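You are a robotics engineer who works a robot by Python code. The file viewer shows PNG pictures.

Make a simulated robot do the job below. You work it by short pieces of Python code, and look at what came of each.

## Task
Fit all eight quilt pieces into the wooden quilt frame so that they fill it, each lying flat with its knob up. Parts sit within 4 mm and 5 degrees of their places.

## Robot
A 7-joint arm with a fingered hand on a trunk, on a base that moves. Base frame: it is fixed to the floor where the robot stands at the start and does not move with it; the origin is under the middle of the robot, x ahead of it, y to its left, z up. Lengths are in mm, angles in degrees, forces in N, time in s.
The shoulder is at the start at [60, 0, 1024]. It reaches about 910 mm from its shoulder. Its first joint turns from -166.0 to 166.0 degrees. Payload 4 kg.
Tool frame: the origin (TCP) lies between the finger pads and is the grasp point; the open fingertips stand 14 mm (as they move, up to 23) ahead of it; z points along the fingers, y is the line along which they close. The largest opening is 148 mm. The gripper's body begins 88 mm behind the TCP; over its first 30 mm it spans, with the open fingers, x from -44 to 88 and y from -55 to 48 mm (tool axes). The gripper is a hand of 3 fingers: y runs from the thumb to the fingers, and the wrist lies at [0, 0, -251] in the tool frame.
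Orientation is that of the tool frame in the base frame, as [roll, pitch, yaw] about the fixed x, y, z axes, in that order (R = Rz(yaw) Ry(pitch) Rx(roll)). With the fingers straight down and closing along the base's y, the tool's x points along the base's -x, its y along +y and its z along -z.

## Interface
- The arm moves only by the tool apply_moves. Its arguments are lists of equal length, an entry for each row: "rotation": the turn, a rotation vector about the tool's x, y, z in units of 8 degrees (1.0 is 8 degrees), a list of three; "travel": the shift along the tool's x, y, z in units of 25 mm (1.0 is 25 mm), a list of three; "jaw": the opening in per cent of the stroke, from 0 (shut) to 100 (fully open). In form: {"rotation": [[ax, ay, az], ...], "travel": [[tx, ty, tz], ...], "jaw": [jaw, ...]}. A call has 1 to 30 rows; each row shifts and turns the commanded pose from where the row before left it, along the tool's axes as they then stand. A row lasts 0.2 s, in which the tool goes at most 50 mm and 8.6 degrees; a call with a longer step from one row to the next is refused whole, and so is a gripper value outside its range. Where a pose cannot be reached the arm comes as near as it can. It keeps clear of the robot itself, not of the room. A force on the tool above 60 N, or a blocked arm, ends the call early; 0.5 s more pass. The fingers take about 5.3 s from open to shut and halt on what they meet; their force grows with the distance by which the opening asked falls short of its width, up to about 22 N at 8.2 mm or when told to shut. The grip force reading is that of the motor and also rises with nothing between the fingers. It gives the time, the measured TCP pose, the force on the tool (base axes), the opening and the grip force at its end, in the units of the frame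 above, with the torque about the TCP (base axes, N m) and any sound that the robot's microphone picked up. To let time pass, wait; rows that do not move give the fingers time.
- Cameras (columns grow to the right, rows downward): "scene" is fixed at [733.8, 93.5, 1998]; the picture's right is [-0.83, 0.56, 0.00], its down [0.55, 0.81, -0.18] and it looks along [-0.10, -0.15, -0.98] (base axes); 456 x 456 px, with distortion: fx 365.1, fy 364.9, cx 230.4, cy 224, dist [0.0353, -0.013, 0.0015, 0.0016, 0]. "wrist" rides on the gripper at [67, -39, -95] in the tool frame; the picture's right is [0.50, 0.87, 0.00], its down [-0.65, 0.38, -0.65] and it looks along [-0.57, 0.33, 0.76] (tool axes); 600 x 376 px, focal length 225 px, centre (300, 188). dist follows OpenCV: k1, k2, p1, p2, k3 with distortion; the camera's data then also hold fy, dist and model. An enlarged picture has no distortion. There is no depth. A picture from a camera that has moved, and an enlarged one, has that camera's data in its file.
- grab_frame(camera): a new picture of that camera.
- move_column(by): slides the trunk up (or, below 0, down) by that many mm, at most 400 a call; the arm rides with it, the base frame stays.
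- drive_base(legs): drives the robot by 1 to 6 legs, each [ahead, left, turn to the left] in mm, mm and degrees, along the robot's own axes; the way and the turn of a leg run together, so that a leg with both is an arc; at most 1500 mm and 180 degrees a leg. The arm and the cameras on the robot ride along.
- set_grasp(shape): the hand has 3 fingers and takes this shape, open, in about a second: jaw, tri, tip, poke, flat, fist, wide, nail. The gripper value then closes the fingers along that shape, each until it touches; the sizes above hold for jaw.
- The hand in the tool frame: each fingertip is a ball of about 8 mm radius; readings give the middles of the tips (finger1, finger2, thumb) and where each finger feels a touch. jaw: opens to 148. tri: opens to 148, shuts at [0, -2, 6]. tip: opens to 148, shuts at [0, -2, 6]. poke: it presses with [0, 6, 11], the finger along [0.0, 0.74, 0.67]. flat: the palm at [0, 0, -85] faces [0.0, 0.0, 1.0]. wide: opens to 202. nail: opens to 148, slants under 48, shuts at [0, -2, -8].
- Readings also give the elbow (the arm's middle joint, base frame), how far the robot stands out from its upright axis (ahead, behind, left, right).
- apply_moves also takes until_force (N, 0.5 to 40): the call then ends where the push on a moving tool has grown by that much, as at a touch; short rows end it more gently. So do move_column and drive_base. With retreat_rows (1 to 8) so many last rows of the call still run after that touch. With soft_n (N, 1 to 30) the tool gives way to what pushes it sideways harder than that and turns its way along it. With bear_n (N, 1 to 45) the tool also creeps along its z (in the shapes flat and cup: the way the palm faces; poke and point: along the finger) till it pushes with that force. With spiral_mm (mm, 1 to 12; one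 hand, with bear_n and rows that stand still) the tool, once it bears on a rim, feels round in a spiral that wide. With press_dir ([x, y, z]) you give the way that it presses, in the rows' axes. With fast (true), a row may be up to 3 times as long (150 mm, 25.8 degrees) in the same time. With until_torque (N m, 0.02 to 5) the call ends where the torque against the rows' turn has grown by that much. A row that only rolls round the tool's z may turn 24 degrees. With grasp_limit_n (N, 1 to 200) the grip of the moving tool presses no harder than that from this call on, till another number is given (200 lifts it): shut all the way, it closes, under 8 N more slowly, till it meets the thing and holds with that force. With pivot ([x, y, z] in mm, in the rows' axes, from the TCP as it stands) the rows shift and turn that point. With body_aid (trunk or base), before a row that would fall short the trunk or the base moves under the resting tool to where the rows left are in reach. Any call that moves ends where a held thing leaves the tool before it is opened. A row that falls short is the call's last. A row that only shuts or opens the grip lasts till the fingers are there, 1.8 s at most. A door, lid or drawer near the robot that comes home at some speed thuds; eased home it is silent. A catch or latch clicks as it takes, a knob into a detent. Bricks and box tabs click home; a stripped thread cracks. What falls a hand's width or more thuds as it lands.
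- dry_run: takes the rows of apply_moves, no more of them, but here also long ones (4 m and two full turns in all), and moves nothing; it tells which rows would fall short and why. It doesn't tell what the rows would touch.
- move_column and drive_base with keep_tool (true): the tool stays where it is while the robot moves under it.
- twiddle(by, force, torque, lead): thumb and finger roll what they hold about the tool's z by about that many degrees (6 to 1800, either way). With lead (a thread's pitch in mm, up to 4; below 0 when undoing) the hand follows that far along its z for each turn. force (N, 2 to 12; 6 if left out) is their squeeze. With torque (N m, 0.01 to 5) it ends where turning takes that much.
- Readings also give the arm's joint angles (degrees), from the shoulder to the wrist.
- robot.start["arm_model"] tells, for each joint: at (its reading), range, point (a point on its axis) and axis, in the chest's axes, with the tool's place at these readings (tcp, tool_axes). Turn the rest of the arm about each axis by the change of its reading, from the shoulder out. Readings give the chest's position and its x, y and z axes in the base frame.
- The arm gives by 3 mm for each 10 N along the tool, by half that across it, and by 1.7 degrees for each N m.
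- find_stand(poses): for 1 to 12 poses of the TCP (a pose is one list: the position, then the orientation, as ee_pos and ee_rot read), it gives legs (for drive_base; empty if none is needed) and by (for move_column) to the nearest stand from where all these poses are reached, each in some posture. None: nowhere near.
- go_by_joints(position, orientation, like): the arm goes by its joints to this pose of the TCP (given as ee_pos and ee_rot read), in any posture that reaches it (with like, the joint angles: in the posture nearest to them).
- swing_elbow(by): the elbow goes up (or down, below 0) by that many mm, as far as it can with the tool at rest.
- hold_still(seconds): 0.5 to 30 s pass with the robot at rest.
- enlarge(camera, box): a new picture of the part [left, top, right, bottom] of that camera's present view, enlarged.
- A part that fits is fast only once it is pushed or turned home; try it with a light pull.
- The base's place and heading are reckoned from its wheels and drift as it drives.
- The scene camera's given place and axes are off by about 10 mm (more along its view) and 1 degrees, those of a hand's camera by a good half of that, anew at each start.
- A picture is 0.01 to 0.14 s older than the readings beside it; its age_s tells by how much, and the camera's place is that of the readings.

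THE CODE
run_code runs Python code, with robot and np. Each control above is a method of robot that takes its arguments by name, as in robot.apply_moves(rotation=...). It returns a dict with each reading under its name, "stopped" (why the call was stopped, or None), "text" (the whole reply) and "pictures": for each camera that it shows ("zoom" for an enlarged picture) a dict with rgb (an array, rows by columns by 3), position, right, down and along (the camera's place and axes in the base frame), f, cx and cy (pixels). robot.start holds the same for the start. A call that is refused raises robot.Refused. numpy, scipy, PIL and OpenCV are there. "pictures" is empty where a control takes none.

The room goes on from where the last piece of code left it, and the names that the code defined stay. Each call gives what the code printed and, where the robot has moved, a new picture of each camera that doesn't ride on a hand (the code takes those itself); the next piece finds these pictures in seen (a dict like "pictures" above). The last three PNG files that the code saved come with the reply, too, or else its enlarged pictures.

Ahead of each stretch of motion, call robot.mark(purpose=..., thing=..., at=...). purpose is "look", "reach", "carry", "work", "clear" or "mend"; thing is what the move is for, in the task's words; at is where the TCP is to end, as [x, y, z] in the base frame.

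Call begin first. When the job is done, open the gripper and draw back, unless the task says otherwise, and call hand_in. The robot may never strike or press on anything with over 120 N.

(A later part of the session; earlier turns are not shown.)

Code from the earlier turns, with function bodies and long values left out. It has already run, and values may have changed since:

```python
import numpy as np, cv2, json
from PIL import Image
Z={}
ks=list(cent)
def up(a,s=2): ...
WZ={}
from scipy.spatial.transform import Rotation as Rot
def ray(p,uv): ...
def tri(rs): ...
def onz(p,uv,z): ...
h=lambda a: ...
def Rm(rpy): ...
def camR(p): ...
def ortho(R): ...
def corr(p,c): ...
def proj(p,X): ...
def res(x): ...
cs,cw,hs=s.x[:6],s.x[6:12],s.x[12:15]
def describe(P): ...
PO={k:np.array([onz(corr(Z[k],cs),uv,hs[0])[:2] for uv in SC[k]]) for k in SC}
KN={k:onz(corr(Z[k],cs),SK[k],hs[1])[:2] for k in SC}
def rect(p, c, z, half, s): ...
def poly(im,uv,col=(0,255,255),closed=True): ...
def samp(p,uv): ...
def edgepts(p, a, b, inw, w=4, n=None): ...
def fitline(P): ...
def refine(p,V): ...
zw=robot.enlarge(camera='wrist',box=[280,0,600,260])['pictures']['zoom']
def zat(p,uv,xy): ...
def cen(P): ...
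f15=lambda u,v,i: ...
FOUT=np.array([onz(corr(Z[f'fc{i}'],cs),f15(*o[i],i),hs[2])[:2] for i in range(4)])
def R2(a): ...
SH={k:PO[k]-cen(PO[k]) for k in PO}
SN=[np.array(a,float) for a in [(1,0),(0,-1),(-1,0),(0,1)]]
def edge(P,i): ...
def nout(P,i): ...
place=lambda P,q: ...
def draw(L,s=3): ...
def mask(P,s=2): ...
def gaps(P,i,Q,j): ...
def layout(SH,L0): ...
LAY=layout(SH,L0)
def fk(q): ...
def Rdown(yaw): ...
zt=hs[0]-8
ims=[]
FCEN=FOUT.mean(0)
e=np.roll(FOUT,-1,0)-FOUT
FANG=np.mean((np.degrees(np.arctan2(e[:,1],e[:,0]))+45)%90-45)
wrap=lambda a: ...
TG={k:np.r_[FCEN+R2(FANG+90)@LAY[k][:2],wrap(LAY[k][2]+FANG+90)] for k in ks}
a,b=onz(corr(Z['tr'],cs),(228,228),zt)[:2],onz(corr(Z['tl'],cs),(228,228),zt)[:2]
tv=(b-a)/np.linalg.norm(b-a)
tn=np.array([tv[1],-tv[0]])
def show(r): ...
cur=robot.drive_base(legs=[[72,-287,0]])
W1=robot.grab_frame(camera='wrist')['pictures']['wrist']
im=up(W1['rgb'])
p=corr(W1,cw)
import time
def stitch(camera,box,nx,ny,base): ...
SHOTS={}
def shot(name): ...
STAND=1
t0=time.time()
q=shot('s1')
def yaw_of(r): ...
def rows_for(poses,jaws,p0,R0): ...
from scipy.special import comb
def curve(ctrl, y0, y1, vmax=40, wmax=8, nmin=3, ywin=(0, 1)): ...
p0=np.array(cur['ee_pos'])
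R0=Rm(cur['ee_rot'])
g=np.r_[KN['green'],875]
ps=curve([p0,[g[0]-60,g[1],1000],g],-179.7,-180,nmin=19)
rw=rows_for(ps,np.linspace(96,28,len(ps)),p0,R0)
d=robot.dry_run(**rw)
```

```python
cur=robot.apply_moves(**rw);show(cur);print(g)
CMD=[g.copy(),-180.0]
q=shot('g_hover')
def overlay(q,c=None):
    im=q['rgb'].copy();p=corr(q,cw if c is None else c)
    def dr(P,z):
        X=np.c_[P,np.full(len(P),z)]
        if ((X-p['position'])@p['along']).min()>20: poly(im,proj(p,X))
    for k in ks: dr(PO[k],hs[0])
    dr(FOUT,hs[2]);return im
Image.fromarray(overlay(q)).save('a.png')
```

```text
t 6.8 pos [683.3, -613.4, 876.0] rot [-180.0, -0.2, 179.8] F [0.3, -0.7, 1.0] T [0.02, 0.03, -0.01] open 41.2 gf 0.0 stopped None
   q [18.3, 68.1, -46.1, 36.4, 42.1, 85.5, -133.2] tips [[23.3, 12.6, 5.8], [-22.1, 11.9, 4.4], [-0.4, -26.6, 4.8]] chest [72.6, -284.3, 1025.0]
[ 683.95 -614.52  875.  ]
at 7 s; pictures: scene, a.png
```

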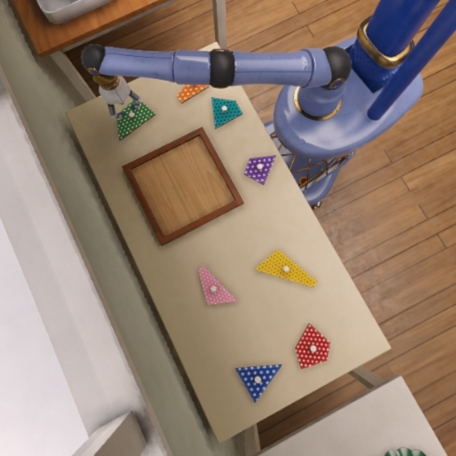

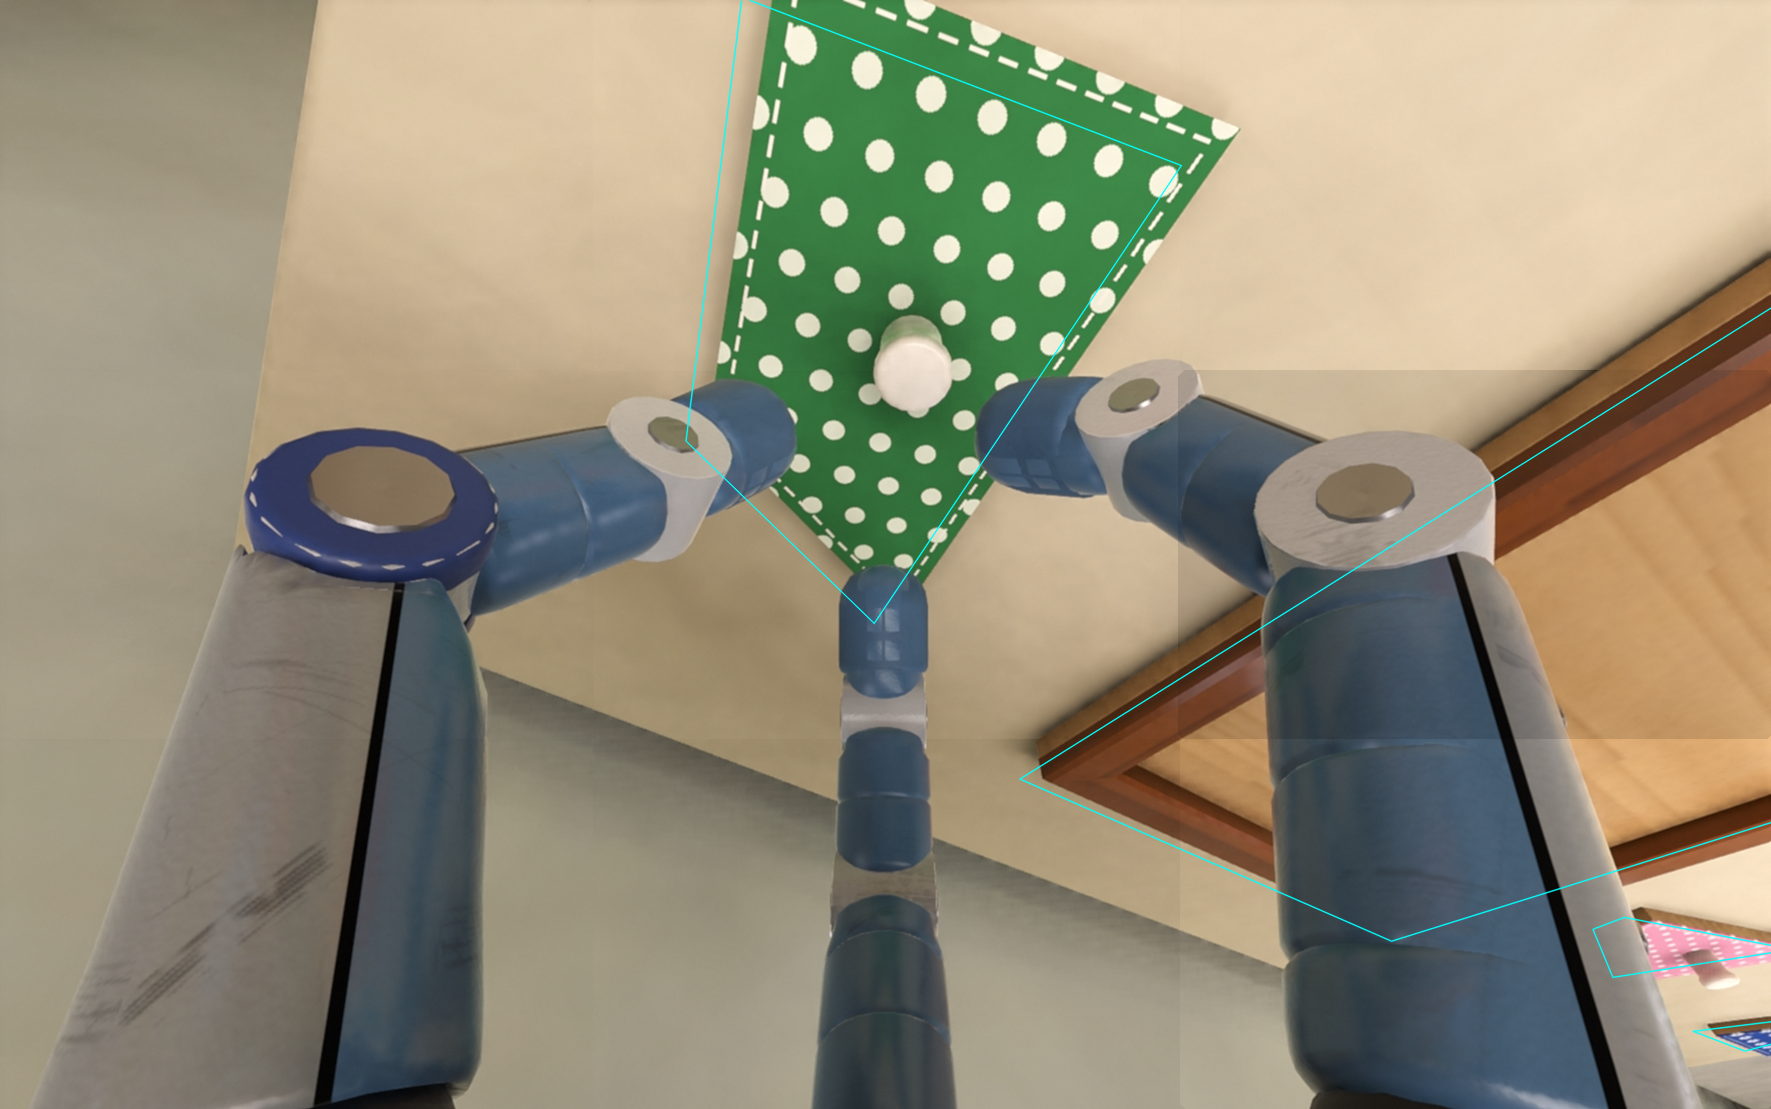

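```python
open('lib.py','w').write('''
HSV={'green':(95,160,.35,1,.15),'orange':(17,38,.68,1,.62),'teal':(168,194,.5,1,.3),'purple':(255,300,.35,1,.2),'yellow':(41,60,.58,1,.5),'pink':(320,356,.2,.58,.45),'red':(348,367,.62,1,.3),'blue':(216,240,.5,1,.15),'frame':(2,24.5,.36,1,.05)}
def cls(p,k):
    c=p.setdefault('_c',{})
    if 'hsv' not in c: c['hsv']=cv2.cvtColor(cv2.GaussianBlur(p['rgb'].astype(np.float32)/255,(0,0),.6),cv2.COLOR_RGB2HSV);c['f']=p['rgb'].astype(np.float32)
    if k not in c:
        H,S,V=np.moveaxis(c['hsv'],-1,0);a,b,s0,s1,v0=HSV[k]
        c[k]=((((H-a)%360)<=b-a)&(S>=s0)&(S<=s1)&(V>=v0)).astype(np.float32)
    return c[k]
def find_edge(p,cam,k,A,B,inside,w,vis=None,minlen=14,tol=.6):
    # A,B: 3D ends of the edge; inside: a 3D point on the side that has the colour of k
    T=np.linspace(0,1,1500);X=A+T[:,None]*(B-A);ok=(X-cam['position'])@cam['along']>25
    if ok.sum()<10:return None
    X=X[ok];uv=proj(cam,X);H,W=p['rgb'].shape[:2]
    ok=(uv[:,0]>4)&(uv[:,0]<W-5)&(uv[:,1]>4)&(uv[:,1]<H-5)
    if ok.sum()<10:return None
    X,uv=X[ok],uv[ok];L=np.linalg.norm(uv[-1]-uv[0])
    if L<minlen+6:return None
    t=(uv[-1]-uv[0])/L;nr=np.array([-t[1],t[0]]);Xm=X[len(X)//2]
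    dd=inside-Xm;e=(B-A)/np.linalg.norm(B-A);dd=dd-e*(dd@e);dd/=np.linalg.norm(dd)
    if nr@(proj(cam,Xm+dd)[0]-proj(cam,Xm)[0])>0:nr=-nr
    ts=np.arange(3,L-3,1.0)
    if vis is not None:
        sl=(uv-uv[0])@t;Xs=np.stack([np.interp(ts,sl,X[:,i]) for i in range(3)],1);ts=ts[vis(Xs)]
        if len(ts)<minlen:return None
    ds=np.arange(-w-4,w+4.01,.25);G=(uv[0]+ts[:,None,None]*t+ds[None,:,None]*nr).astype(np.float32)
    M=cv2.remap(cls(p,k),G[...,0],G[...,1],cv2.INTER_LINEAR,borderMode=cv2.BORDER_REPLICATE)>.5
    S=cv2.remap(p['_c']['f'],G[...,0],G[...,1],cv2.INTER_LINEAR,borderMode=cv2.BORDER_REPLICATE)
    pts=[]
    for i,j in zip(*np.where(M[:,15:-16]&~M[:,16:-15])):
        j+=15
        if not(M[i,j-9:j].all()) or M[i,j+1:j+8].any():continue
        g=np.linalg.norm(S[i,j-6:j+12]-S[i,j-10:j+8],axis=1)
        if g.max()<9:continue
        ww=g**3;pts.append((ts[i],ww@ds[j-8:j+10]/ww.sum()))
    if len(pts)<minlen:return None
    P=np.array(pts);rng=np.random.default_rng(0);best=None
    for _ in range(150):
        a,b=P[rng.choice(len(P),2,replace=False)]
        if abs(a[0]-b[0])<8:continue
        m=(b[1]-a[1])/(b[0]-a[0])
        if abs(m)>min(.15,.02+1.5*w/L):continue
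        inl=np.abs(P[:,1]-a[1]-m*(P[:,0]-a[0]))<tol
        if best is None or inl.sum()>best.sum():best=inl
    if best is None or best.sum()<minlen:return None
    for _ in range(2):
        c=np.polyfit(P[best,0],P[best,1],1);best=np.abs(P[:,1]-np.polyval(c,P[:,0]))<tol
        if best.sum()<minlen:return None
    mu,sd=P[best,0].mean(),P[best,0].std();tt=np.array([mu-1.3*sd,mu+1.3*sd])
    return dict(uv=uv[0]+tt[:,None]*t+np.polyval(c,tt)[:,None]*nr,n=int(best.sum()),pts=uv[0]+P[best,:1]*t+P[best,1:]*nr)
def camof(v,V):
    p=VIEWS[v]
    if p['stand'] is None:return corr(p,V['cs'])
    q=corr(p,V['cw']);n=V['n_'+p['shot']];Rn=Rot.from_rotvec(np.radians(n[3:])).as_matrix()
    d=V['d%d'%p['stand']];Rd=Rot.from_euler('z',d[2],degrees=True).as_matrix()
    q['position']=Rd@(q['position']+n[:3]-PIV)+PIV+[d[0],d[1],0]
    for a in('right','down','along'):q[a]=Rd@Rn@q[a]
    return q
PIV=np.array([670.,-300,0])
def verts(k,st,V):
    S=V['sh_'+k].reshape(-1,2);S3=np.c_[S,np.zeros(len(S))]
    if st=='lie':return S3+np.r_[C0[k],V['zp'][0]]
    q=V[st]
    if len(q)==3:return np.c_[place(S,q),np.full(len(S),V['zp'][0]+V['dz'][0])]
    return S3@(Rot.from_rotvec(np.radians([q[4],q[5],0]))*Rot.from_euler('z',q[2],degrees=True)).as_matrix().T+[q[0],q[1],q[3]]
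def rail(sd,j,V):
    x,y,a=V['fp'];Ho,Hi,cwid,chh,zf,zt=V['fd'];z0=V['zp'][0]
    r,z=[(Ho,zf),(Ho,zt),(Hi+cwid,zt),(Hi,zt-chh),(Hi,zf)][j]
    n=R2(a)@SN[sd];t=np.array([n[1],-n[0]]);c=np.array([x,y])
    return np.r_[c+n*r-t*r,z0+z],np.r_[c+n*r+t*r,z0+z]
def ends(o,V):
    if o['k']=='frame':return rail(o['i'],o['j'],V)
    P=verts(o['k'],o['st'],V);return P[o['i']],P[(o['i']+1)%len(P)]
def ores(o,V,cam):
    A,B=ends(o,V);R=camR(cam);n=np.cross((A-cam['position'])@R,(B-cam['position'])@R);n/=np.hypot(n[0],n[1])
    return ((o['uv'][:,0]-cam['cx'])*n[0]+(o['uv'][:,1]-cam['cy'])*n[1]+cam['f']*n[2])/o['sig']
def hidden(cam,P,X,m=1.5):
    o=cam['position'];hid=np.zeros(len(X),bool);zt=P[:,2].mean()
    for z in(zt,zt-4,zt-8):
        s=(z-o[2])/(X[:,2]-o[2]);Y=(o+s[:,None]*(X-o))[:,:2]
        ins=np.all([(Y-P[i,:2])@nout(P[:,:2],i)<m for i in range(len(P))],0)
        hid|=ins&(z>X[:,2]+1.0)
    return hid
def detect(v,w,only=None,minlen=None):
    p=VIEWS[v];cam=camof(v,V);out=[];PV={k:verts(k,st,V) for k,st in p['states'].items()}
    big=p['rgb'].shape[1]>1500 and p['stand'] is not None;ml=minlen or (36 if big else 14)
    def mkvis(me): return lambda X:~np.any([np.zeros(len(X),bool)]+[hidden(cam,PV[k],X) for k in PV if k!=me],0)
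    for k,st in p['states'].items():
        if only and k not in only:continue
        P=PV[k]
        for i in range(len(P)):
            e=find_edge(p,cam,k,P[i],P[(i+1)%len(P)],P.mean(0),w,mkvis(k),ml)
            if e:e.update(v=v,k=k,i=i,st=st,sig=(.3 if big else .2)*np.sqrt(1+50/e['n']));out.append(e)
    if not only or 'frame' in only:
        for sd in range(4):
            n=R2(V['fp'][2])@SN[sd];E=[rail(sd,j,V) for j in range(5)]
            an=[np.arctan2((a[:2]-cam['position'][:2])@n,cam['position'][2]-a[2]) for a,b in E]
            for j,sg in((int(np.argmax(an)),-1),(int(np.argmin(an)),1)):
                a,b=E[j];e=find_edge(p,cam,'frame',a,b,(a+b)/2+np.r_[n*sg,0],w,mkvis(None),ml*1.5)
                if e:e.update(v=v,k='frame',i=sd,j=j,st=None,sig=(.45 if big else .3)*np.sqrt(1+50/e['n']));out.append(e)
    out=[o for o in out if (o['k'],o['i']) not in p.get('skip',())]
    OBS[v]=[o for o in OBS.get(v,[]) if only and o['k'] not in only]+out
    return out
def deps(o):
    p=VIEWS[o['v']];d={'zp'}|({'cs'} if p['stand'] is None else {'cw','n_'+p['shot'],'d%d'%p['stand']})
    return d|({'fp','fd'} if o['k']=='frame' else {'sh_'+o['k'],o['st'],'dz'})
def solve(views,free,iters=6,rob=2.,verbose=True):
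    obs=[o for v in views for o in OBS[v]];D=[deps(o) for o in obs]
    if free is None:free=[b for b in V if any(b in d for d in D)]
    off={};n=0
    for b in free:off[b]=n;n+=len(V[b])
    for it in range(iters):
        cams={v:camof(v,V) for v in views}
        r=np.array([ores(o,V,cams[o['v']]) for o in obs]);J=np.zeros((len(obs),2,n))
        for b in free:
            idx=[i for i,d in enumerate(D) if b in d];iscam=b in('cs','cw') or b[:2]=='n_' or (b[0]=='d' and b[1:].isdigit())
            for j in range(len(V[b])):
                V2=dict(V);V2[b]=V[b].copy();V2[b][j]+=1e-3
                c2={v:camof(v,V2) for v in {obs[i]['v'] for i in idx}} if iscam else cams
                for i in idx:J[i,:,off[b]+j]=(ores(obs[i],V2,c2[obs[i]['v']])-r[i])/1e-3
        m=np.abs(r).max(1);sc=max(rob,np.median(m)*2.5) if it>0 else max(rob,np.percentile(m,90))
        wt=1/np.sqrt(1+(m/sc)**2);Jw=(J*wt[:,None,None]).reshape(-1,n);rw_=(r*wt[:,None]).ravel()
        ps=np.concatenate([1/PR[b][1] for b in free]);pr=np.concatenate([(V[b]-PR[b][0]) for b in free])*ps
        Hs=Jw.T@Jw+np.diag(ps**2);dx=-np.linalg.solve(Hs,Jw.T@rw_+ps*pr)
        for b in free:V[b]=V[b]+dx[off[b]:off[b]+len(V[b])]
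    cams={v:camof(v,V) for v in views}
    for o in obs:o['r']=ores(o,V,cams[o['v']])
    m=np.array([np.abs(o['r']).max() for o in obs]);sd=np.sqrt(np.diag(np.linalg.inv(Hs)))
    if verbose:print('edges',len(obs),'median',round(np.median(m),2),'bad',[(o['v'],o['k'],o['i'],o.get('j'),round(x,1)) for o,x in zip(obs,m.tolist()) if x>4])
    return {b:sd[off[b]:off[b]+len(V[b])] for b in free}
def addp(b,val,sig,mean=None):
    V[b]=np.array(val,float);PR[b]=(np.array(val if mean is None else mean,float),np.ones(len(V[b]))*sig)
def addview(v,p,stand,states,shot=None,half=False):
    p=dict(p);p.pop('_c',None)
    if half:p['cx']-=.5;p['cy']-=.5
    p.update(stand=stand,states=dict(states),shot=shot or v);VIEWS[v]=p
    if stand is not None and 'n_'+p['shot'] not in V:addp('n_'+p['shot'],np.zeros(6),[.5,.5,.5,.08,.08,.08])
def viz(v,fn='a.png',scale=1):
    p=VIEWS[v];cam=camof(v,V);im=p['rgb'].copy()
    def seg(A,B,col):
        X=A+np.linspace(0,1,60)[:,None]*(B-A);X=X[(X-cam['position'])@cam['along']>25]
        if len(X)>1:poly(im,proj(cam,X[[0,-1]]),col,False)
    for k,st in p['states'].items():
        P=verts(k,st,V)
        for i in range(len(P)):seg(P[i-1],P[i],(0,255,255))
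    for o in OBS.get(v,[]):
        bad='r' in o and np.abs(o['r']).max()>4
        for u in o['pts'][::8]:cv2.circle(im,(int(round(u[0])),int(round(u[1]))),2,(255,0,255) if bad else (0,255,0),-1)
    if scale!=1:im=cv2.resize(im,None,fx=scale,fy=scale,interpolation=cv2.INTER_AREA)
    Image.fromarray(im).save(fn)
''')
exec(open('lib.py').read())
V={};PR={};VIEWS={};OBS={}
C0={k:cen(PO[k]) for k in ks}
addp('cs',cs,[7,7,12,.7,.7,.7],np.zeros(6));addp('cw',cw,[3.5,3.5,5,.4,.4,.4],np.zeros(6))
addp('zp',[hs[0]],50);addp('dz',[9],2);addp('d0',[0,0,0],1e-3);addp('d1',[0,0,0],[6,8,.6])
addp('fp',np.r_[FCEN,FANG],50);addp('fd',[154.8,133.2,2.5,2.5,2,12.7],[5,5,1.5,1.5,3,3])
for k in ks:addp('sh_'+k,SH[k].ravel(),50)
ST={k:'lie' for k in ks}
for k in ks+['fc0','fc1','fc2','fc3']:addview('S'+k,Z[k],None,ST,half=True)
for k in WZ:addview('W'+k,WZ[k],0,ST,shot='w0',half=True)
for v in VIEWS:detect(v,4)
sd=solve(list(VIEWS),None)
addview('s1',SHOTS['s1'],1,ST);detect('s1',10);solve(['s1'],['d1','n_s1']);detect('s1',3)
sd=solve(list(VIEWS),None)
for b in['cs','cw','zp','d1','fp','fd','n_s1','n_w0']:print(b,V[b],sd[b])
addview('g_hover',SHOTS['g_hover'],1,ST);detect('g_hover',70,only=['green'],minlen=60);viz('g_hover',scale=.7)
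```

```text
edges 114 median 0.54 bad [('Sfc1', 'frame', 3, 0, 4.0), ('Sfc2', 'frame', 3, 0, 4.9), ('Wframe', 'purple', 2, None, 10.7), ('Wfar', 'yellow', 2, None, 14.0), ('Wfar', 'red', 2, None, 4.6), ('Wfar', 'blue', 0, None, 10.0), ('Wfar', 'blue', 1, None, 6.8), ('Wfar', 'blue', 2, None, 6.0)]
edges 25 median 3.68 bad [('s1', 'green', 0, None, 14.3), ('s1', 'green', 1, None, 10.5), ('s1', 'green', 2, None, 7.9), ('s1', 'orange', 1, None, 13.5), ('s1', 'orange', 3, None, 6.1), ('s1', 'teal', 2, None, 10.7), ('s1', 'purple', 1, None, 8.3), ('s1', 'yellow', 0, None, 7.2), ('s1', 'pink', 2, None, 5.8), ('s1', 'frame', 1, 0, 4.1)]
edges 136 median 0.57 bad [('Sfc1', 'frame', 3, 0, 4.3), ('Sfc2', 'frame', 3, 0, 5.2), ('Wframe', 'purple', 2, None, 10.7), ('Wfar', 'yellow', 2, None, 13.8), ('Wfar', 'red', 2, None, 4.4), ('Wfar', 'blue', 0, None, 10.1), ('Wfar', 'blue', 1, None, 6.6), ('Wfar', 'blue', 2, None, 5.9), ('s1', 'yellow', 0, None, 8.3)]
cs [ 5.04 -3.92 -9.17  0.03 -0.76  0.34] [4.33 4.51 7.59 0.06 0.1  0.28]
cw [-0.51  0.42  3.29  0.29  0.06  0.11] [3.1  3.38 4.23 0.06 0.19 0.22]
zp [800.94] [5.2]
d1 [ 1.08 -3.67  0.03] [1.73 2.48 0.12]
fp [ 674.75 -303.67   -6.57] [4.36 3.72 0.28]
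fd [154.63 133.28   0.5    2.21   3.5   13.49] [1.18 1.02 0.16 0.66 0.13 0.2 ]
n_s1 [ 0.01 -0.01  0.26  0.    0.   -0.  ] [0.5  0.5  0.41 0.06 0.06 0.08]
n_w0 [ 0.02  0.02 -0.28 -0.    0.01  0.  ] [0.5  0.5  0.41 0.06 0.06 0.08]
at 7 s; pictures: a.png
```

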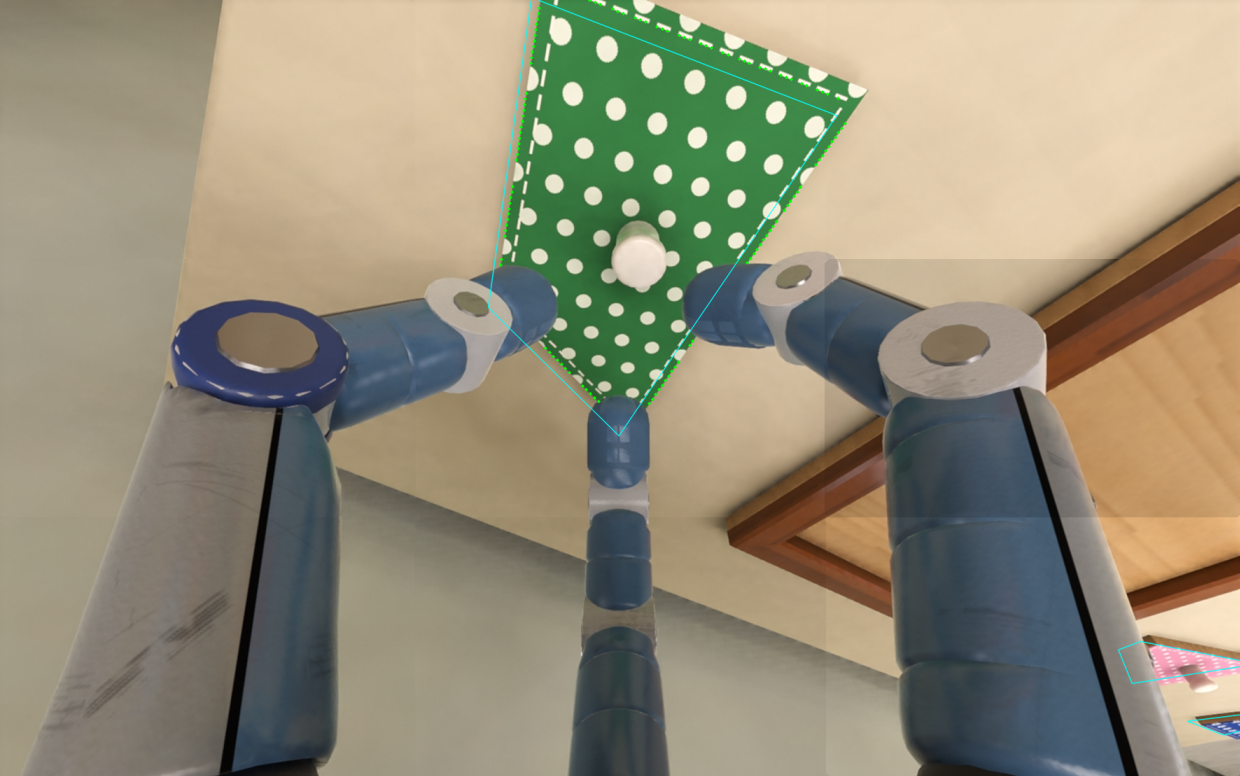

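```python
src=open('lib.py').read()
src=src.replace("ds=np.arange(-w-4,w+4.01,.25);","ext=2 if k=='frame' else max(2,2.6*abs(nr@(proj(cam,Xm+dd)[0]-proj(cam,Xm)[0])));K=int(ext*4)\n    ds=np.arange(-w-4,w+4.01+ext,.25);")
src=src.replace("or M[i,j+1:j+8].any():continue","or M[i,j+1:j+K].any() or ds[j]>w:continue")
open('lib.py','w').write(src);exec(src)
for v in VIEWS:
    if v!='g_hover':detect(v,3)
detect('g_hover',70,only=['green'],minlen=60)
for o in OBS['g_hover']:o['sig']=3
solve(list(VIEWS),None,rob=30)
for w_ in(8,3):
    for v in VIEWS:detect(v,w_ if v=='g_hover' else 3)
    sd=solve(list(VIEWS),None)
for b in['cs','cw','zp','d1','fp','fd','n_s1','n_w0','n_g_hover']:print(b,V[b],sd[b])
viz('g_hover',scale=.7)
def tool_of(v):
    # the tool's pose in the map, from the camera's fitted pose
    cam=camof(v,V);Rc=camR(cam)@Rot.from_rotvec(np.radians(V['cw'][3:])).as_matrix().T
    pc=cam['position']-Rc@V['cw'][:3];Rt=Rc@RTC.T
    return pc-Rt@PTC,Rt
sts=[SHOTS[n] for n in SHOTS]
print([Rm(s_['state']['ee_rot']).T@(s_['position']-s_['state']['ee_pos']) for s_ in sts])
print([np.round(Rm(s_['state']['ee_rot']).T@camR(s_),4).tolist() for s_ in sts])
el=np.arctan2(.7566,.6538);az=np.radians(150)
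al=np.array([np.cos(el)*np.cos(az),np.cos(el)*np.sin(az),np.sin(el)]);ri=np.array([.5,np.sqrt(.75),0]);RTC=np.c_[ri,np.cross(al,ri),al];PTC=np.array([67.,-38.8,-95.])
print(RTC)
pt,Rt=tool_of('g_hover');G=verts('green','lie',V);print(pt,np.r_[cen(G[:,:2]),G[0,2]]-pt)
```

```text
edges 136 median 0.7 bad [('Wfar', 'blue', 2, None, 4.8)]
edges 146 median 0.53 bad [('Sfc2', 'frame', 3, 0, 5.3), ('Wfar', 'red', 2, None, 4.7), ('Wfar', 'blue', 2, None, 6.1), ('g_hover', 'frame', 1, 0, 4.5)]
edges 144 median 0.51 bad [('Sfc1', 'frame', 3, 0, 4.5), ('Sfc2', 'frame', 3, 0, 5.8), ('Wfar', 'blue', 2, None, 6.0), ('g_hover', 'frame', 1, 0, 4.2)]
cs [  7.31 -12.09   6.58  -0.04  -0.73   0.43] [3.55 3.58 4.17 0.05 0.08 0.13]
cw [-0.12  3.44  6.11  0.29 -0.02  0.17] [2.99 3.18 4.13 0.05 0.08 0.09]
zp [808.96] [4.06]
d1 [-0.26  1.43  0.02] [0.93 1.29 0.1 ]
fp [ 667.69 -302.4    -6.65] [3.3  3.19 0.13]
fd [151.71 130.8    0.42   2.5    3.41  13.25] [0.24 0.21 0.11 1.5  0.1  0.12]
n_s1 [-0.23 -0.    0.31  0.04  0.02 -0.01] [0.46 0.49 0.39 0.05 0.05 0.06]
n_w0 [ 0.08  0.04 -0.36  0.    0.01  0.  ] [0.5  0.5  0.37 0.05 0.05 0.08]
n_g_hover [ 0.23  0.01  0.05 -0.04 -0.02  0.  ] [0.47 0.49 0.4  0.05 0.06 0.06]
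[array([ 68.81, -39.34, -94.8 ]), array([ 68.29, -39.64, -93.76])]
[[[0.5002, -0.655, -0.5663], [0.8659, 0.3786, 0.3269], [0.0002, -0.6539, 0.7566]], [[0.5004, -0.6539, -0.5675], [0.8658, 0.3785, 0.3274], [0.0007, -0.6552, 0.7554]]]
[[ 0.5  -0.66 -0.57]
 [ 0.87  0.38  0.33]
 [ 0.   -0.65  0.76]]
[ 682.28 -612.81  874.94] [ -6.06   3.66 -65.98]
at 7 s; pictures: a.png
```

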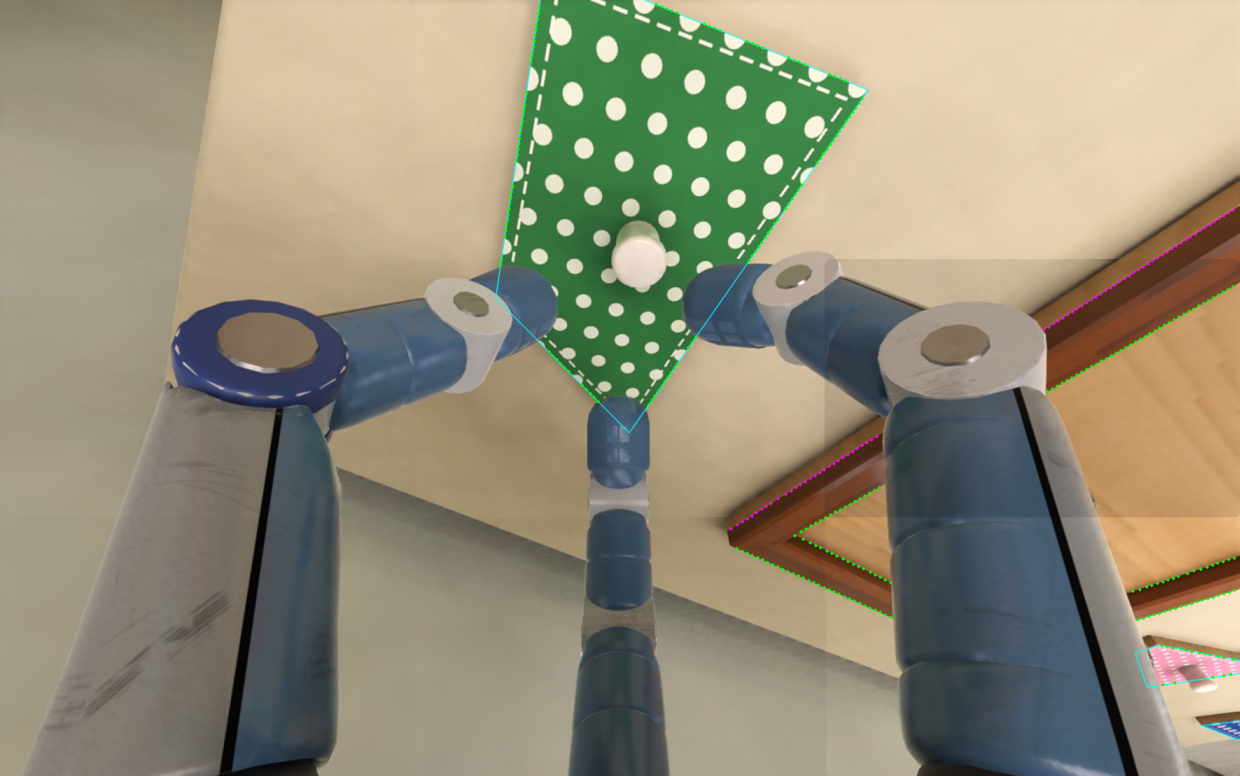

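```python
PR['cw']=(np.array([-.1,3.1,7.5,0,0,0]),np.array([.5,.7,1.5,.4,.4,.4]))
sd=solve(list(VIEWS),None)
for b in['cs','cw','zp','d1','fp','fd']:print(b,V[b],sd[b])
r=robot.grab_frame(camera='wrist');print(r['text'])
pt,Rt=tool_of('g_hover');G=verts('green','lie',V);Kb=np.r_[cen(G[:,:2]),G[0,2]];print(pt,Kb-pt)
cam=camof('g_hover',V);zk=zat(cam,(912,374),Kb);print('knob height',zk-Kb[2],'dia',np.linalg.norm(onz(cam,(874,372),zk)-onz(cam,(952,372),zk)))
z=robot.enlarge(camera='wrist',box=[255,90,355,153])['pictures']['zoom'];z2=robot.enlarge(camera='wrist',box=[540,300,600,345])['pictures']['zoom']
Image.fromarray(np.hstack([z['rgb'],z2['rgb']])).save('a.png')
SHc={k:V['sh_'+k].reshape(-1,2) for k in ks}
LAY=layout(SHc,LAY)
```

```text
edges 144 median 0.51 bad [('Sfc1', 'frame', 3, 0, 4.5), ('Sfc2', 'frame', 3, 0, 5.8), ('Wfar', 'blue', 2, None, 6.0), ('g_hover', 'frame', 1, 0, 4.2)]
cs [  6.89 -10.93   7.94  -0.04  -0.73   0.43] [2.39 1.83 1.96 0.05 0.08 0.13]
cw [-0.1   3.23  7.97  0.29 -0.02  0.17] [0.5  0.7  1.47 0.05 0.08 0.09]
zp [807.42] [1.34]
d1 [-0.27  1.42  0.02] [0.93 1.28 0.1 ]
fp [ 668.58 -301.88   -6.65] [1.35 1.47 0.13]
fd [151.71 130.79   0.42   2.5    3.41  13.25] [0.24 0.21 0.11 1.5  0.1  0.12]
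taken
[ 682.26 -612.81  874.95] [ -5.15   4.19 -67.53]
knob height 16.21177058931403 dia 17.809149528815723
gap,half [  0.88 129.94] rms 0.07733340592902255 sd [0.09 0.09]
at 7 s; pictures: a.png
```

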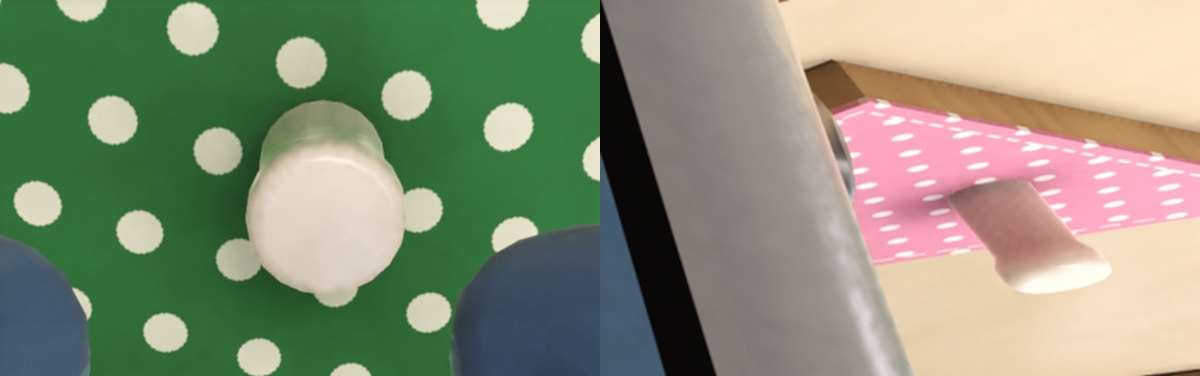

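```python
src=open('lib.py').read()
src=src.replace("P=verts(o['k'],o['st'],V);return","P=verts(o['k'],o['st'],V)-[0,0,V['ct'][0]*o['near']];return")
src=src.replace("if e:e.update(v=v,k=k,i=i,st=st,","if e:e.update(v=v,k=k,i=i,st=st,near=float((cam['position']-P[i])[:2]@nout(P[:,:2],i)>0),")
src=src.replace("o['st'],'dz'}","o['st'],'dz','ct'}")
open('lib.py','w').write(src);exec(src);addp('ct',[.6],.5)
def move(ctrl,dyaw,jaw,dry=False,vmax=40,wmax=8,nmin=3,ywin=(0,1),**kw):
    # ctrl: Bezier points after the present commanded place
    global cur
    ps=curve([CMD[0]]+[np.array(c,float) for c in ctrl],CMD[1],CMD[1]+dyaw,vmax,wmax,nmin,ywin)
    js=jaw(len(ps)) if callable(jaw) else [jaw]*len(ps)
    rw=rows_for(ps,js,CMD[0],Rdown(CMD[1]))
    if dry:print(len(ps),robot.dry_run(**rw)['text']);return ps
    cur=robot.apply_moves(**rw,**kw);show(cur)
    if cur['stopped']:print(cur['text']);CMD[:]=[np.array(cur['ee_pos']),cur['ee_rot'][2]]
    else:CMD[:]=[np.array(ctrl[-1],float),CMD[1]+dyaw]
    print('   cmd',CMD)
def grip(jaw,n=1,**kw):
    global cur
    cur=robot.apply_moves(rotation=[[0,0,0]]*n,travel=[[0,0,0]]*n,jaw=[jaw]*n,**kw);show(cur)
t=CMD[0]+[-5.15,4.19,-52.3]
move([t+[0,0,35],t],0,28,vmax=12,until_force=4)
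q=shot('g_down');addview('g_down',q,1,ST);detect('g_down',12);solve(['g_down'],['n_g_down'])
for v in VIEWS:detect(v,3)
sd=solve(list(VIEWS),None);print(V['ct'],V['n_g_down'],V['fd'])
pt,Rt=tool_of('g_down');G=verts('green','lie',V);Kb=np.r_[cen(G[:,:2]),G[0,2]];print(pt,Kb-pt)
viz('g_down',scale=.7)
```

```text
t 9.5 pos [677.3, -610.5, 823.5] rot [-180.0, -0.2, 179.8] F [-0.3, 0.2, -0.1] T [-0.02, 0.01, -0.02] open 41.1 gf 0.0 stopped None
   q [15.0, 69.9, -47.5, 45.3, 45.0, 78.0, -136.9] tips [[24.9, 14.4, 6.2], [-25.1, 14.5, 6.6], [-0.4, -28.1, 6.8]] chest [73.1, -284.2, 1023.4]
   cmd [array([ 678.8 , -610.33,  822.7 ]), -180.0]
edges 11 median 0.87 bad [('g_down', 'frame', 1, 0, 6.2), ('g_down', 'frame', 3, 1, 4.1)]
edges 155 median 0.53 bad [('Sfc2', 'frame', 3, 0, 5.2), ('Wframe', 'pink', 2, None, 4.0), ('Wfar', 'red', 2, None, 5.6), ('g_down', 'frame', 1, 0, 6.1)]
[0.23] [ 0.14 -0.25 -0.41 -0.04  0.01  0.02] [151.43 130.68   0.5    2.5    3.28  13.37]
[ 676.18 -609.11  823.1 ] [  0.56   1.19 -15.08]
at 10 s; pictures: scene, a.png
```

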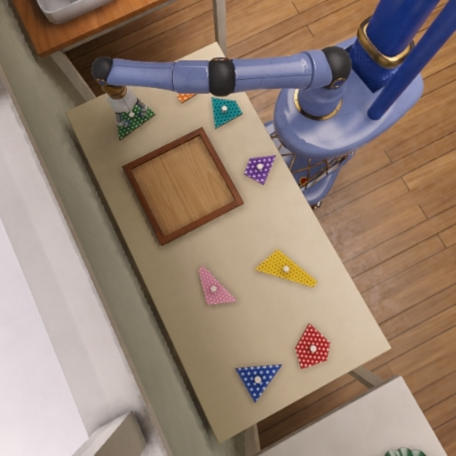

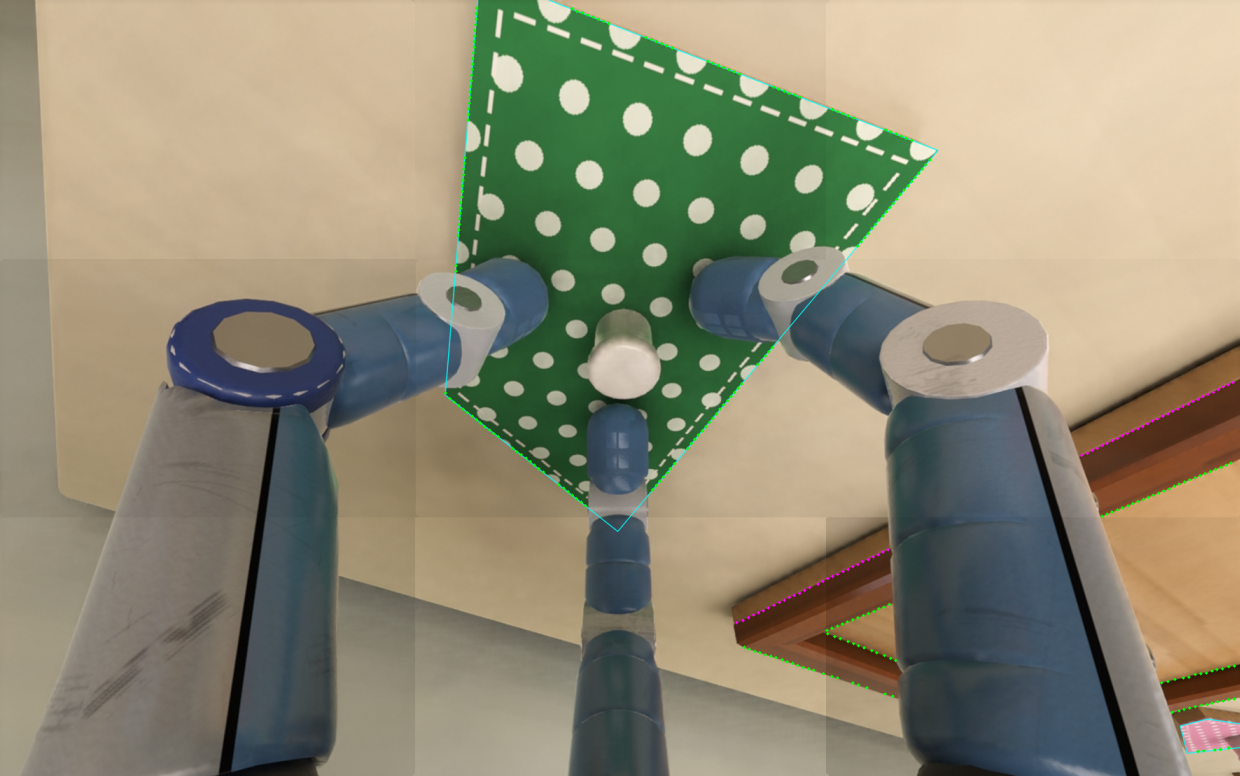

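```python
dv=np.array([.4,1.0,0]);tr=list(Rdown(CMD[1]).T@dv/25)
cur=robot.apply_moves(rotation=[[0,0,0]]*2,travel=[tr,[0,0,0]],jaw=[24,0],grasp_limit_n=14);CMD[0]=CMD[0]+dv
print(cur['text'])
q=shot('g_grip')
def held_prior(k,name,ang,xy,z):
    addp(name,[xy[0],xy[1],ang,z,0,0],[10,10,10,10,5,5])
held_prior('green','h_g_grip',0,C0['green'],V['zp'][0])
addview('g_grip',q,1,dict(ST,green='h_g_grip'));detect('g_grip',20);solve(['g_grip'],['n_g_grip','h_g_grip']);detect('g_grip',3);sd=solve(['g_grip'],['n_g_grip','h_g_grip'])
print(V['h_g_grip']-PR['h_g_grip'][0],sd,V['n_g_grip'])
pt,Rt=tool_of('g_grip');G=verts('green','h_g_grip',V);Kb=np.r_[cen(G[:,:2]),G[:,2].mean()];print(pt,Kb-pt)
viz('g_grip',scale=.7)
```

```text
time_s: 11.1
ee_pos: [677.0, -608.2, 824.4]
ee_rot: [-180.0, -0.2, 179.8]
wrist_force: [-0.2, -0.2, -0.2]
ft_torque: [-0.01, 0.01, -0.01]
opening: 23.5
gripper_force: 13.9
shape: jaw
fingertips: [[10.0, 6.6, 1.4], [-11.0, 6.4, 2.4], [-0.1, -14.4, 2.8]]
touch: [[4.1, 3.3, 1.9], [-6.5, 3.4, 0.8], [0.3, -10.4, 2.2]]
joint angles: [14.7, 69.7, -47.5, 45.9, 45.0, 77.8, -136.9]
elbow: [440.5, -389.3, 1117.6]
joints allow a turn about the tool's z of: [310.0, -40.0]
trunk travel left (down, up): [-459.0, 131.0]
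robot x, y, heading: [73.5, -285.0, 0.3]
stands out: [659.0, 322.0, 315.0, 390.0]
chest position: [73.2, -284.2, 1023.4]
chest axes: [[1.0, 0.0051, -0.0002], [-0.0051, 1.0, 0.0], [0.0002, 0.0, 1.0]]
edges 10 median 0.74 bad [('g_grip', 'frame', 1, 2, 5.5)]
edges 10 median 0.34 bad [('g_grip', 'frame', 1, 2, 5.7)]
[ 0.28 -1.01 -3.66  1.98  2.03  0.46] {'n_g_grip': array([0.4 , 0.34, 0.28, 0.03, 0.05, 0.06]), 'h_g_grip': array([0.36, 0.36, 0.07, 0.27, 0.22, 0.07])} [-0.23  0.01 -0.64 -0.    0.01  0.02]
[ 676.64 -606.41  822.57] [  0.84  -2.06 -12.38]
at 11 s; pictures: scene, a.png
```

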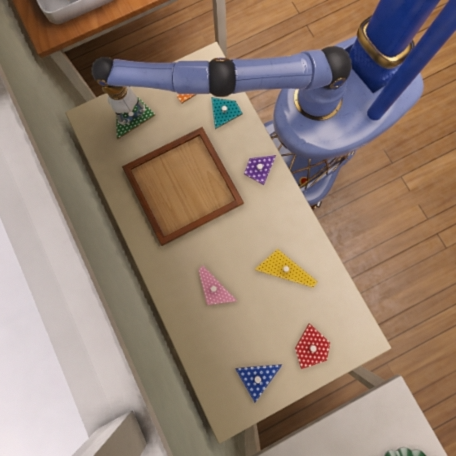

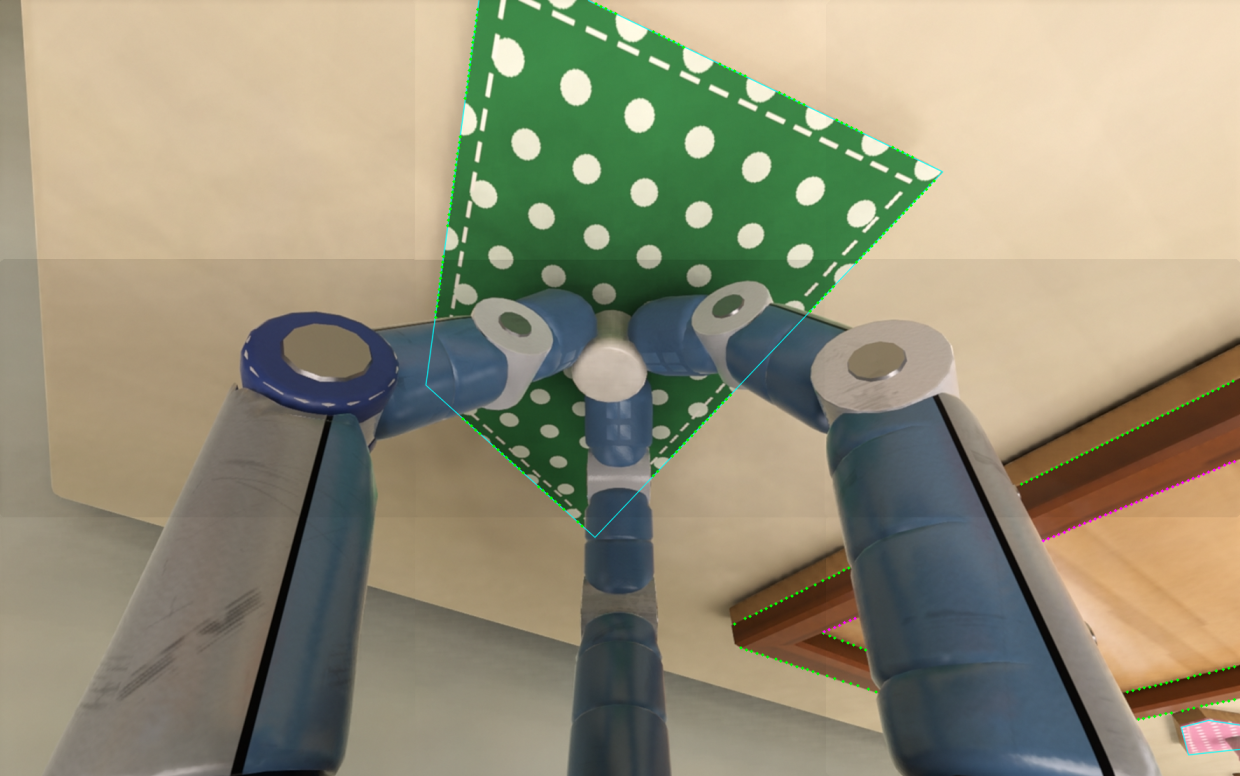

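```python
src=open('lib.py').read()
src=src.replace("Ho,Hi,cwid,chh,zf,zt=V['fd']","Ho,Hi,zi,zb,zf,zt=V['fd']").replace("[(Ho,zf),(Ho,zt),(Hi+cwid,zt),(Hi,zt-chh),(Hi,zf)]","[(Ho,zb),(Ho,zt),(Hi+8,zt),(Hi,zi),(Hi,zf)]")
open('lib.py','w').write(src);exec(src)
addp('fd',[151.4,130.8,13,3,3,13.4],[5,5,3,3,3,3])
for _ in range(2):
    for v in VIEWS:detect(v,4)
    sd=solve(list(VIEWS),None)
print(V['fd'],sd['fd'],V['ct'],V['zp'])
def shapes(): return {k:V['sh_'+k].reshape(-1,2) for k in ks}
LAY=layout(shapes(),LAY)
def target(k,L=None):
    L=(L or LAY)[k];x,y,a=V['fp'];return np.r_[np.array([x,y])+R2(a+90)@L[:2],wrap(L[2]+a+90)]
def pose6(q): return np.array([q[0],q[1],q[3]]),(Rot.from_rotvec(np.radians([q[4],q[5],0]))*Rot.from_euler('z',q[2],degrees=True)).as_matrix()
def need(v,k,tq,z):
    # shift and turn of the tool that bring the held piece to tq=(x,y,angle), level, with its top at z
    pp,Rp=pose6(V[VIEWS[v]['states'][k]]);pg,Rg=pose6(np.r_[tq,z,0,0]);pt,Rt=tool_of(v)
    D=Rg@Rp.T;Rd=Rot.from_euler('z',V['d%d'%STAND][2],degrees=True).as_matrix()
    return Rd.T@(D@(pt-pp)+pg-pt),np.degrees(Rot.from_matrix(D).as_rotvec())
CMD=[CMD[0],Rdown(CMD[1])]
def curve(ctrl,R0,rv,vmax=40,wmax=8,nmin=3,ywin=(0,1)):
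    ctrl=np.array(ctrl,float);d=len(ctrl)-1;tt=np.linspace(0,1,400);rv=np.array(rv,float)
    B=np.array([comb(d,i)*tt**i*(1-tt)**(d-i) for i in range(d+1)]).T@ctrl
    sl=np.r_[0,np.cumsum(np.linalg.norm(np.diff(B,axis=0),axis=1)+1e-9)];sl/=sl[-1]
    for n in range(nmin,31):
        v=np.minimum(np.minimum(np.arange(1,n+1),np.arange(n,0,-1)),3.);s_=np.r_[0,np.cumsum(v)/v.sum()]
        P=np.stack([np.interp(s_,sl,B[:,i]) for i in range(3)],1);Y=np.clip((s_-ywin[0])/(ywin[1]-ywin[0]),0,1)
        if np.linalg.norm(np.diff(P,axis=0),axis=1).max()<=vmax and np.diff(Y).max()*np.linalg.norm(rv)<=wmax:break
    return [(p,Rot.from_rotvec(np.radians(rv*y)).as_matrix()@R0) for p,y in zip(P[1:],Y[1:])]
def move(ctrl,rv,jaw,dry=False,vmax=40,wmax=8,nmin=3,ywin=(0,1),settle=0,**kw):
    global cur
    if np.isscalar(rv):rv=[0,0,rv]
    ps=curve([CMD[0]]+[np.array(c,float) for c in ctrl],CMD[1],rv,vmax,wmax,nmin,ywin);ps+=[ps[-1]]*settle
    js=jaw(len(ps)) if callable(jaw) else [jaw]*len(ps)
    rw=rows_for(ps,js,CMD[0],CMD[1])
    if dry:
        tx=robot.dry_run(**rw)['text'];print(len(ps),tx.split('\n')[0]);return ps,tx.startswith('every row')
    cur=robot.apply_moves(**rw,**kw);show(cur)
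    if cur['stopped']:print(cur['text']);CMD[:]=[np.array(cur['ee_pos']),Rm(cur['ee_rot'])]
    else:CMD[:]=list(ps[-1])
    print('   cmd',CMD[0],Rot.from_matrix(CMD[1]).as_euler('xyz',degrees=True))
def inhand(v,k):
    pp,Rp=pose6(V[VIEWS[v]['states'][k]]);pt,Rt=tool_of(v);return Rt.T@(pp-pt),Rt.T@Rp
def look_held(name,k,prev,w0=25,fn='a.png'):
    q=shot(name);hn='h_'+name;addview(name,q,STAND,dict(ST,**{k:hn}))
    pi,Ri=inhand(prev,k);pt,Rt=tool_of(name);pp=pt+Rt@pi;Rp=Rt@Ri
    nz=Rp[:,2];addp(hn,[pp[0],pp[1],np.degrees(np.arctan2(Rp[1,0]-Rp[0,1],Rp[0,0]+Rp[1,1])),pp[2],np.degrees(-nz[1]),np.degrees(nz[0])],[5,5,5,5,3,3])
    fr=['n_'+name,hn]
    for w_ in(w0,8,3):
        detect(name,w_);sd=solve([name],fr,verbose=w_==3)
    p2,R2_=inhand(name,k)
    print('n',V['n_'+name],'held',V[hn],'sd',sd[hn],'\n in-hand change',p2-pi,np.degrees(Rot.from_matrix(R2_@Ri.T).as_rotvec()))
    viz(name,fn,.8)
dp,rv=need('g_grip','green',target('green'),V['zp'][0]+13.4+8+7);print(dp,rv)
t=CMD[0]+dp
ctrl=[CMD[0]+[0,0,70],CMD[0]+[0,0,70],t+[0,0,35],t]
ps,ok=move(ctrl,rv,0,dry=True,ywin=(.08,1));print([p.round().tolist() for p,_ in ps])
if ok:
    robot.mark(purpose='carry',thing='green quilt piece',at=[float(x) for x in t-[0,0,17]])
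    move(ctrl,rv,0,ywin=(.08,1),settle=1,grasp_limit_n=7)
    look_held('g_c1','green','g_grip')
```

```text
edges 166 median 0.59 bad [('Spurple', 'frame', 2, 4, 4.1), ('Sfc1', 'frame', 2, 4, 4.3), ('Sfc1', 'frame', 3, 0, 4.2), ('Sfc2', 'frame', 3, 0, 6.0), ('Wframe', 'pink', 2, None, 4.2), ('Wfar', 'yellow', 2, None, 14.8), ('Wfar', 'red', 2, None, 5.0), ('Wfar', 'blue', 0, None, 10.4), ('Wfar', 'blue', 1, None, 7.5), ('s1', 'yellow', 0, None, 8.6)]
edges 167 median 0.64 bad [('Spurple', 'frame', 2, 4, 4.3), ('Sfc1', 'frame', 2, 4, 4.5), ('Sfc1', 'frame', 3, 0, 4.2), ('Sfc2', 'frame', 3, 0, 6.1), ('Wframe', 'pink', 2, None, 4.1), ('Wfar', 'yellow', 2, None, 14.4), ('Wfar', 'red', 2, None, 4.0), ('Wfar', 'blue', 0, None, 7.6), ('Wfar', 'blue', 1, None, 7.6), ('s1', 'yellow', 0, None, 8.8)]
[151.16 130.72  13.21   2.8    3.34  13.66] [0.2  0.17 0.11 0.1  0.13 0.13] [0.15] [808.53]
gap,half [  0.92 129.71] rms 0.06390979740818327 sd [0.08 0.07]
[-82.38 381.74  26.41] [  -1.87    1.68 -105.62]
17 every row is in reach
[[679.0, -609.0, 832.0], [679.0, -607.0, 851.0], [674.0, -587.0, 871.0], [669.0, -560.0, 879.0], [663.0, -532.0, 882.0], [656.0, -504.0, 883.0], [650.0, -476.0, 883.0], [644.0, -448.0, 883.0], [638.0, -419.0, 882.0], [632.0, -391.0, 880.0], [626.0, -363.0, 878.0], [620.0, -335.0, 876.0], [614.0, -307.0, 873.0], [608.0, -279.0, 868.0], [602.0, -251.0, 863.0], [598.0, -234.0, 856.0], [597.0, -228.0, 849.0]]
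t 15.0 pos [594.3, -228.6, 848.8] rot [-178.0, 0.5, 74.4] F [0.1, 0.5, -1.0] T [-0.04, -0.01, -0.01] open 21.6 gf 7.2 stopped None
   q [-53.2, 58.1, -72.7, 100.0, 58.4, 71.8, -20.1] tips [[10.2, 6.2, 3.8], [-12.0, 5.8, 3.5], [0.7, -15.6, 4.3]] chest [73.0, -284.0, 1022.9]
   cmd [ 596.82 -227.59  849.11] [-177.87    0.41   74.37]
edges 15 median 0.65 bad []
n [ 1.44 -0.72 -0.56 -0.01  0.07  0.09] held [ 581.37 -230.31 -110.13  836.25   -0.9     1.85] sd [0.09 0.05 0.04 0.11 0.08 0.19] 
 in-hand change [-0.12 -0.39  0.41] [ 1.64 -1.12  1.15]
at 15 s; pictures: scene, a.png
```

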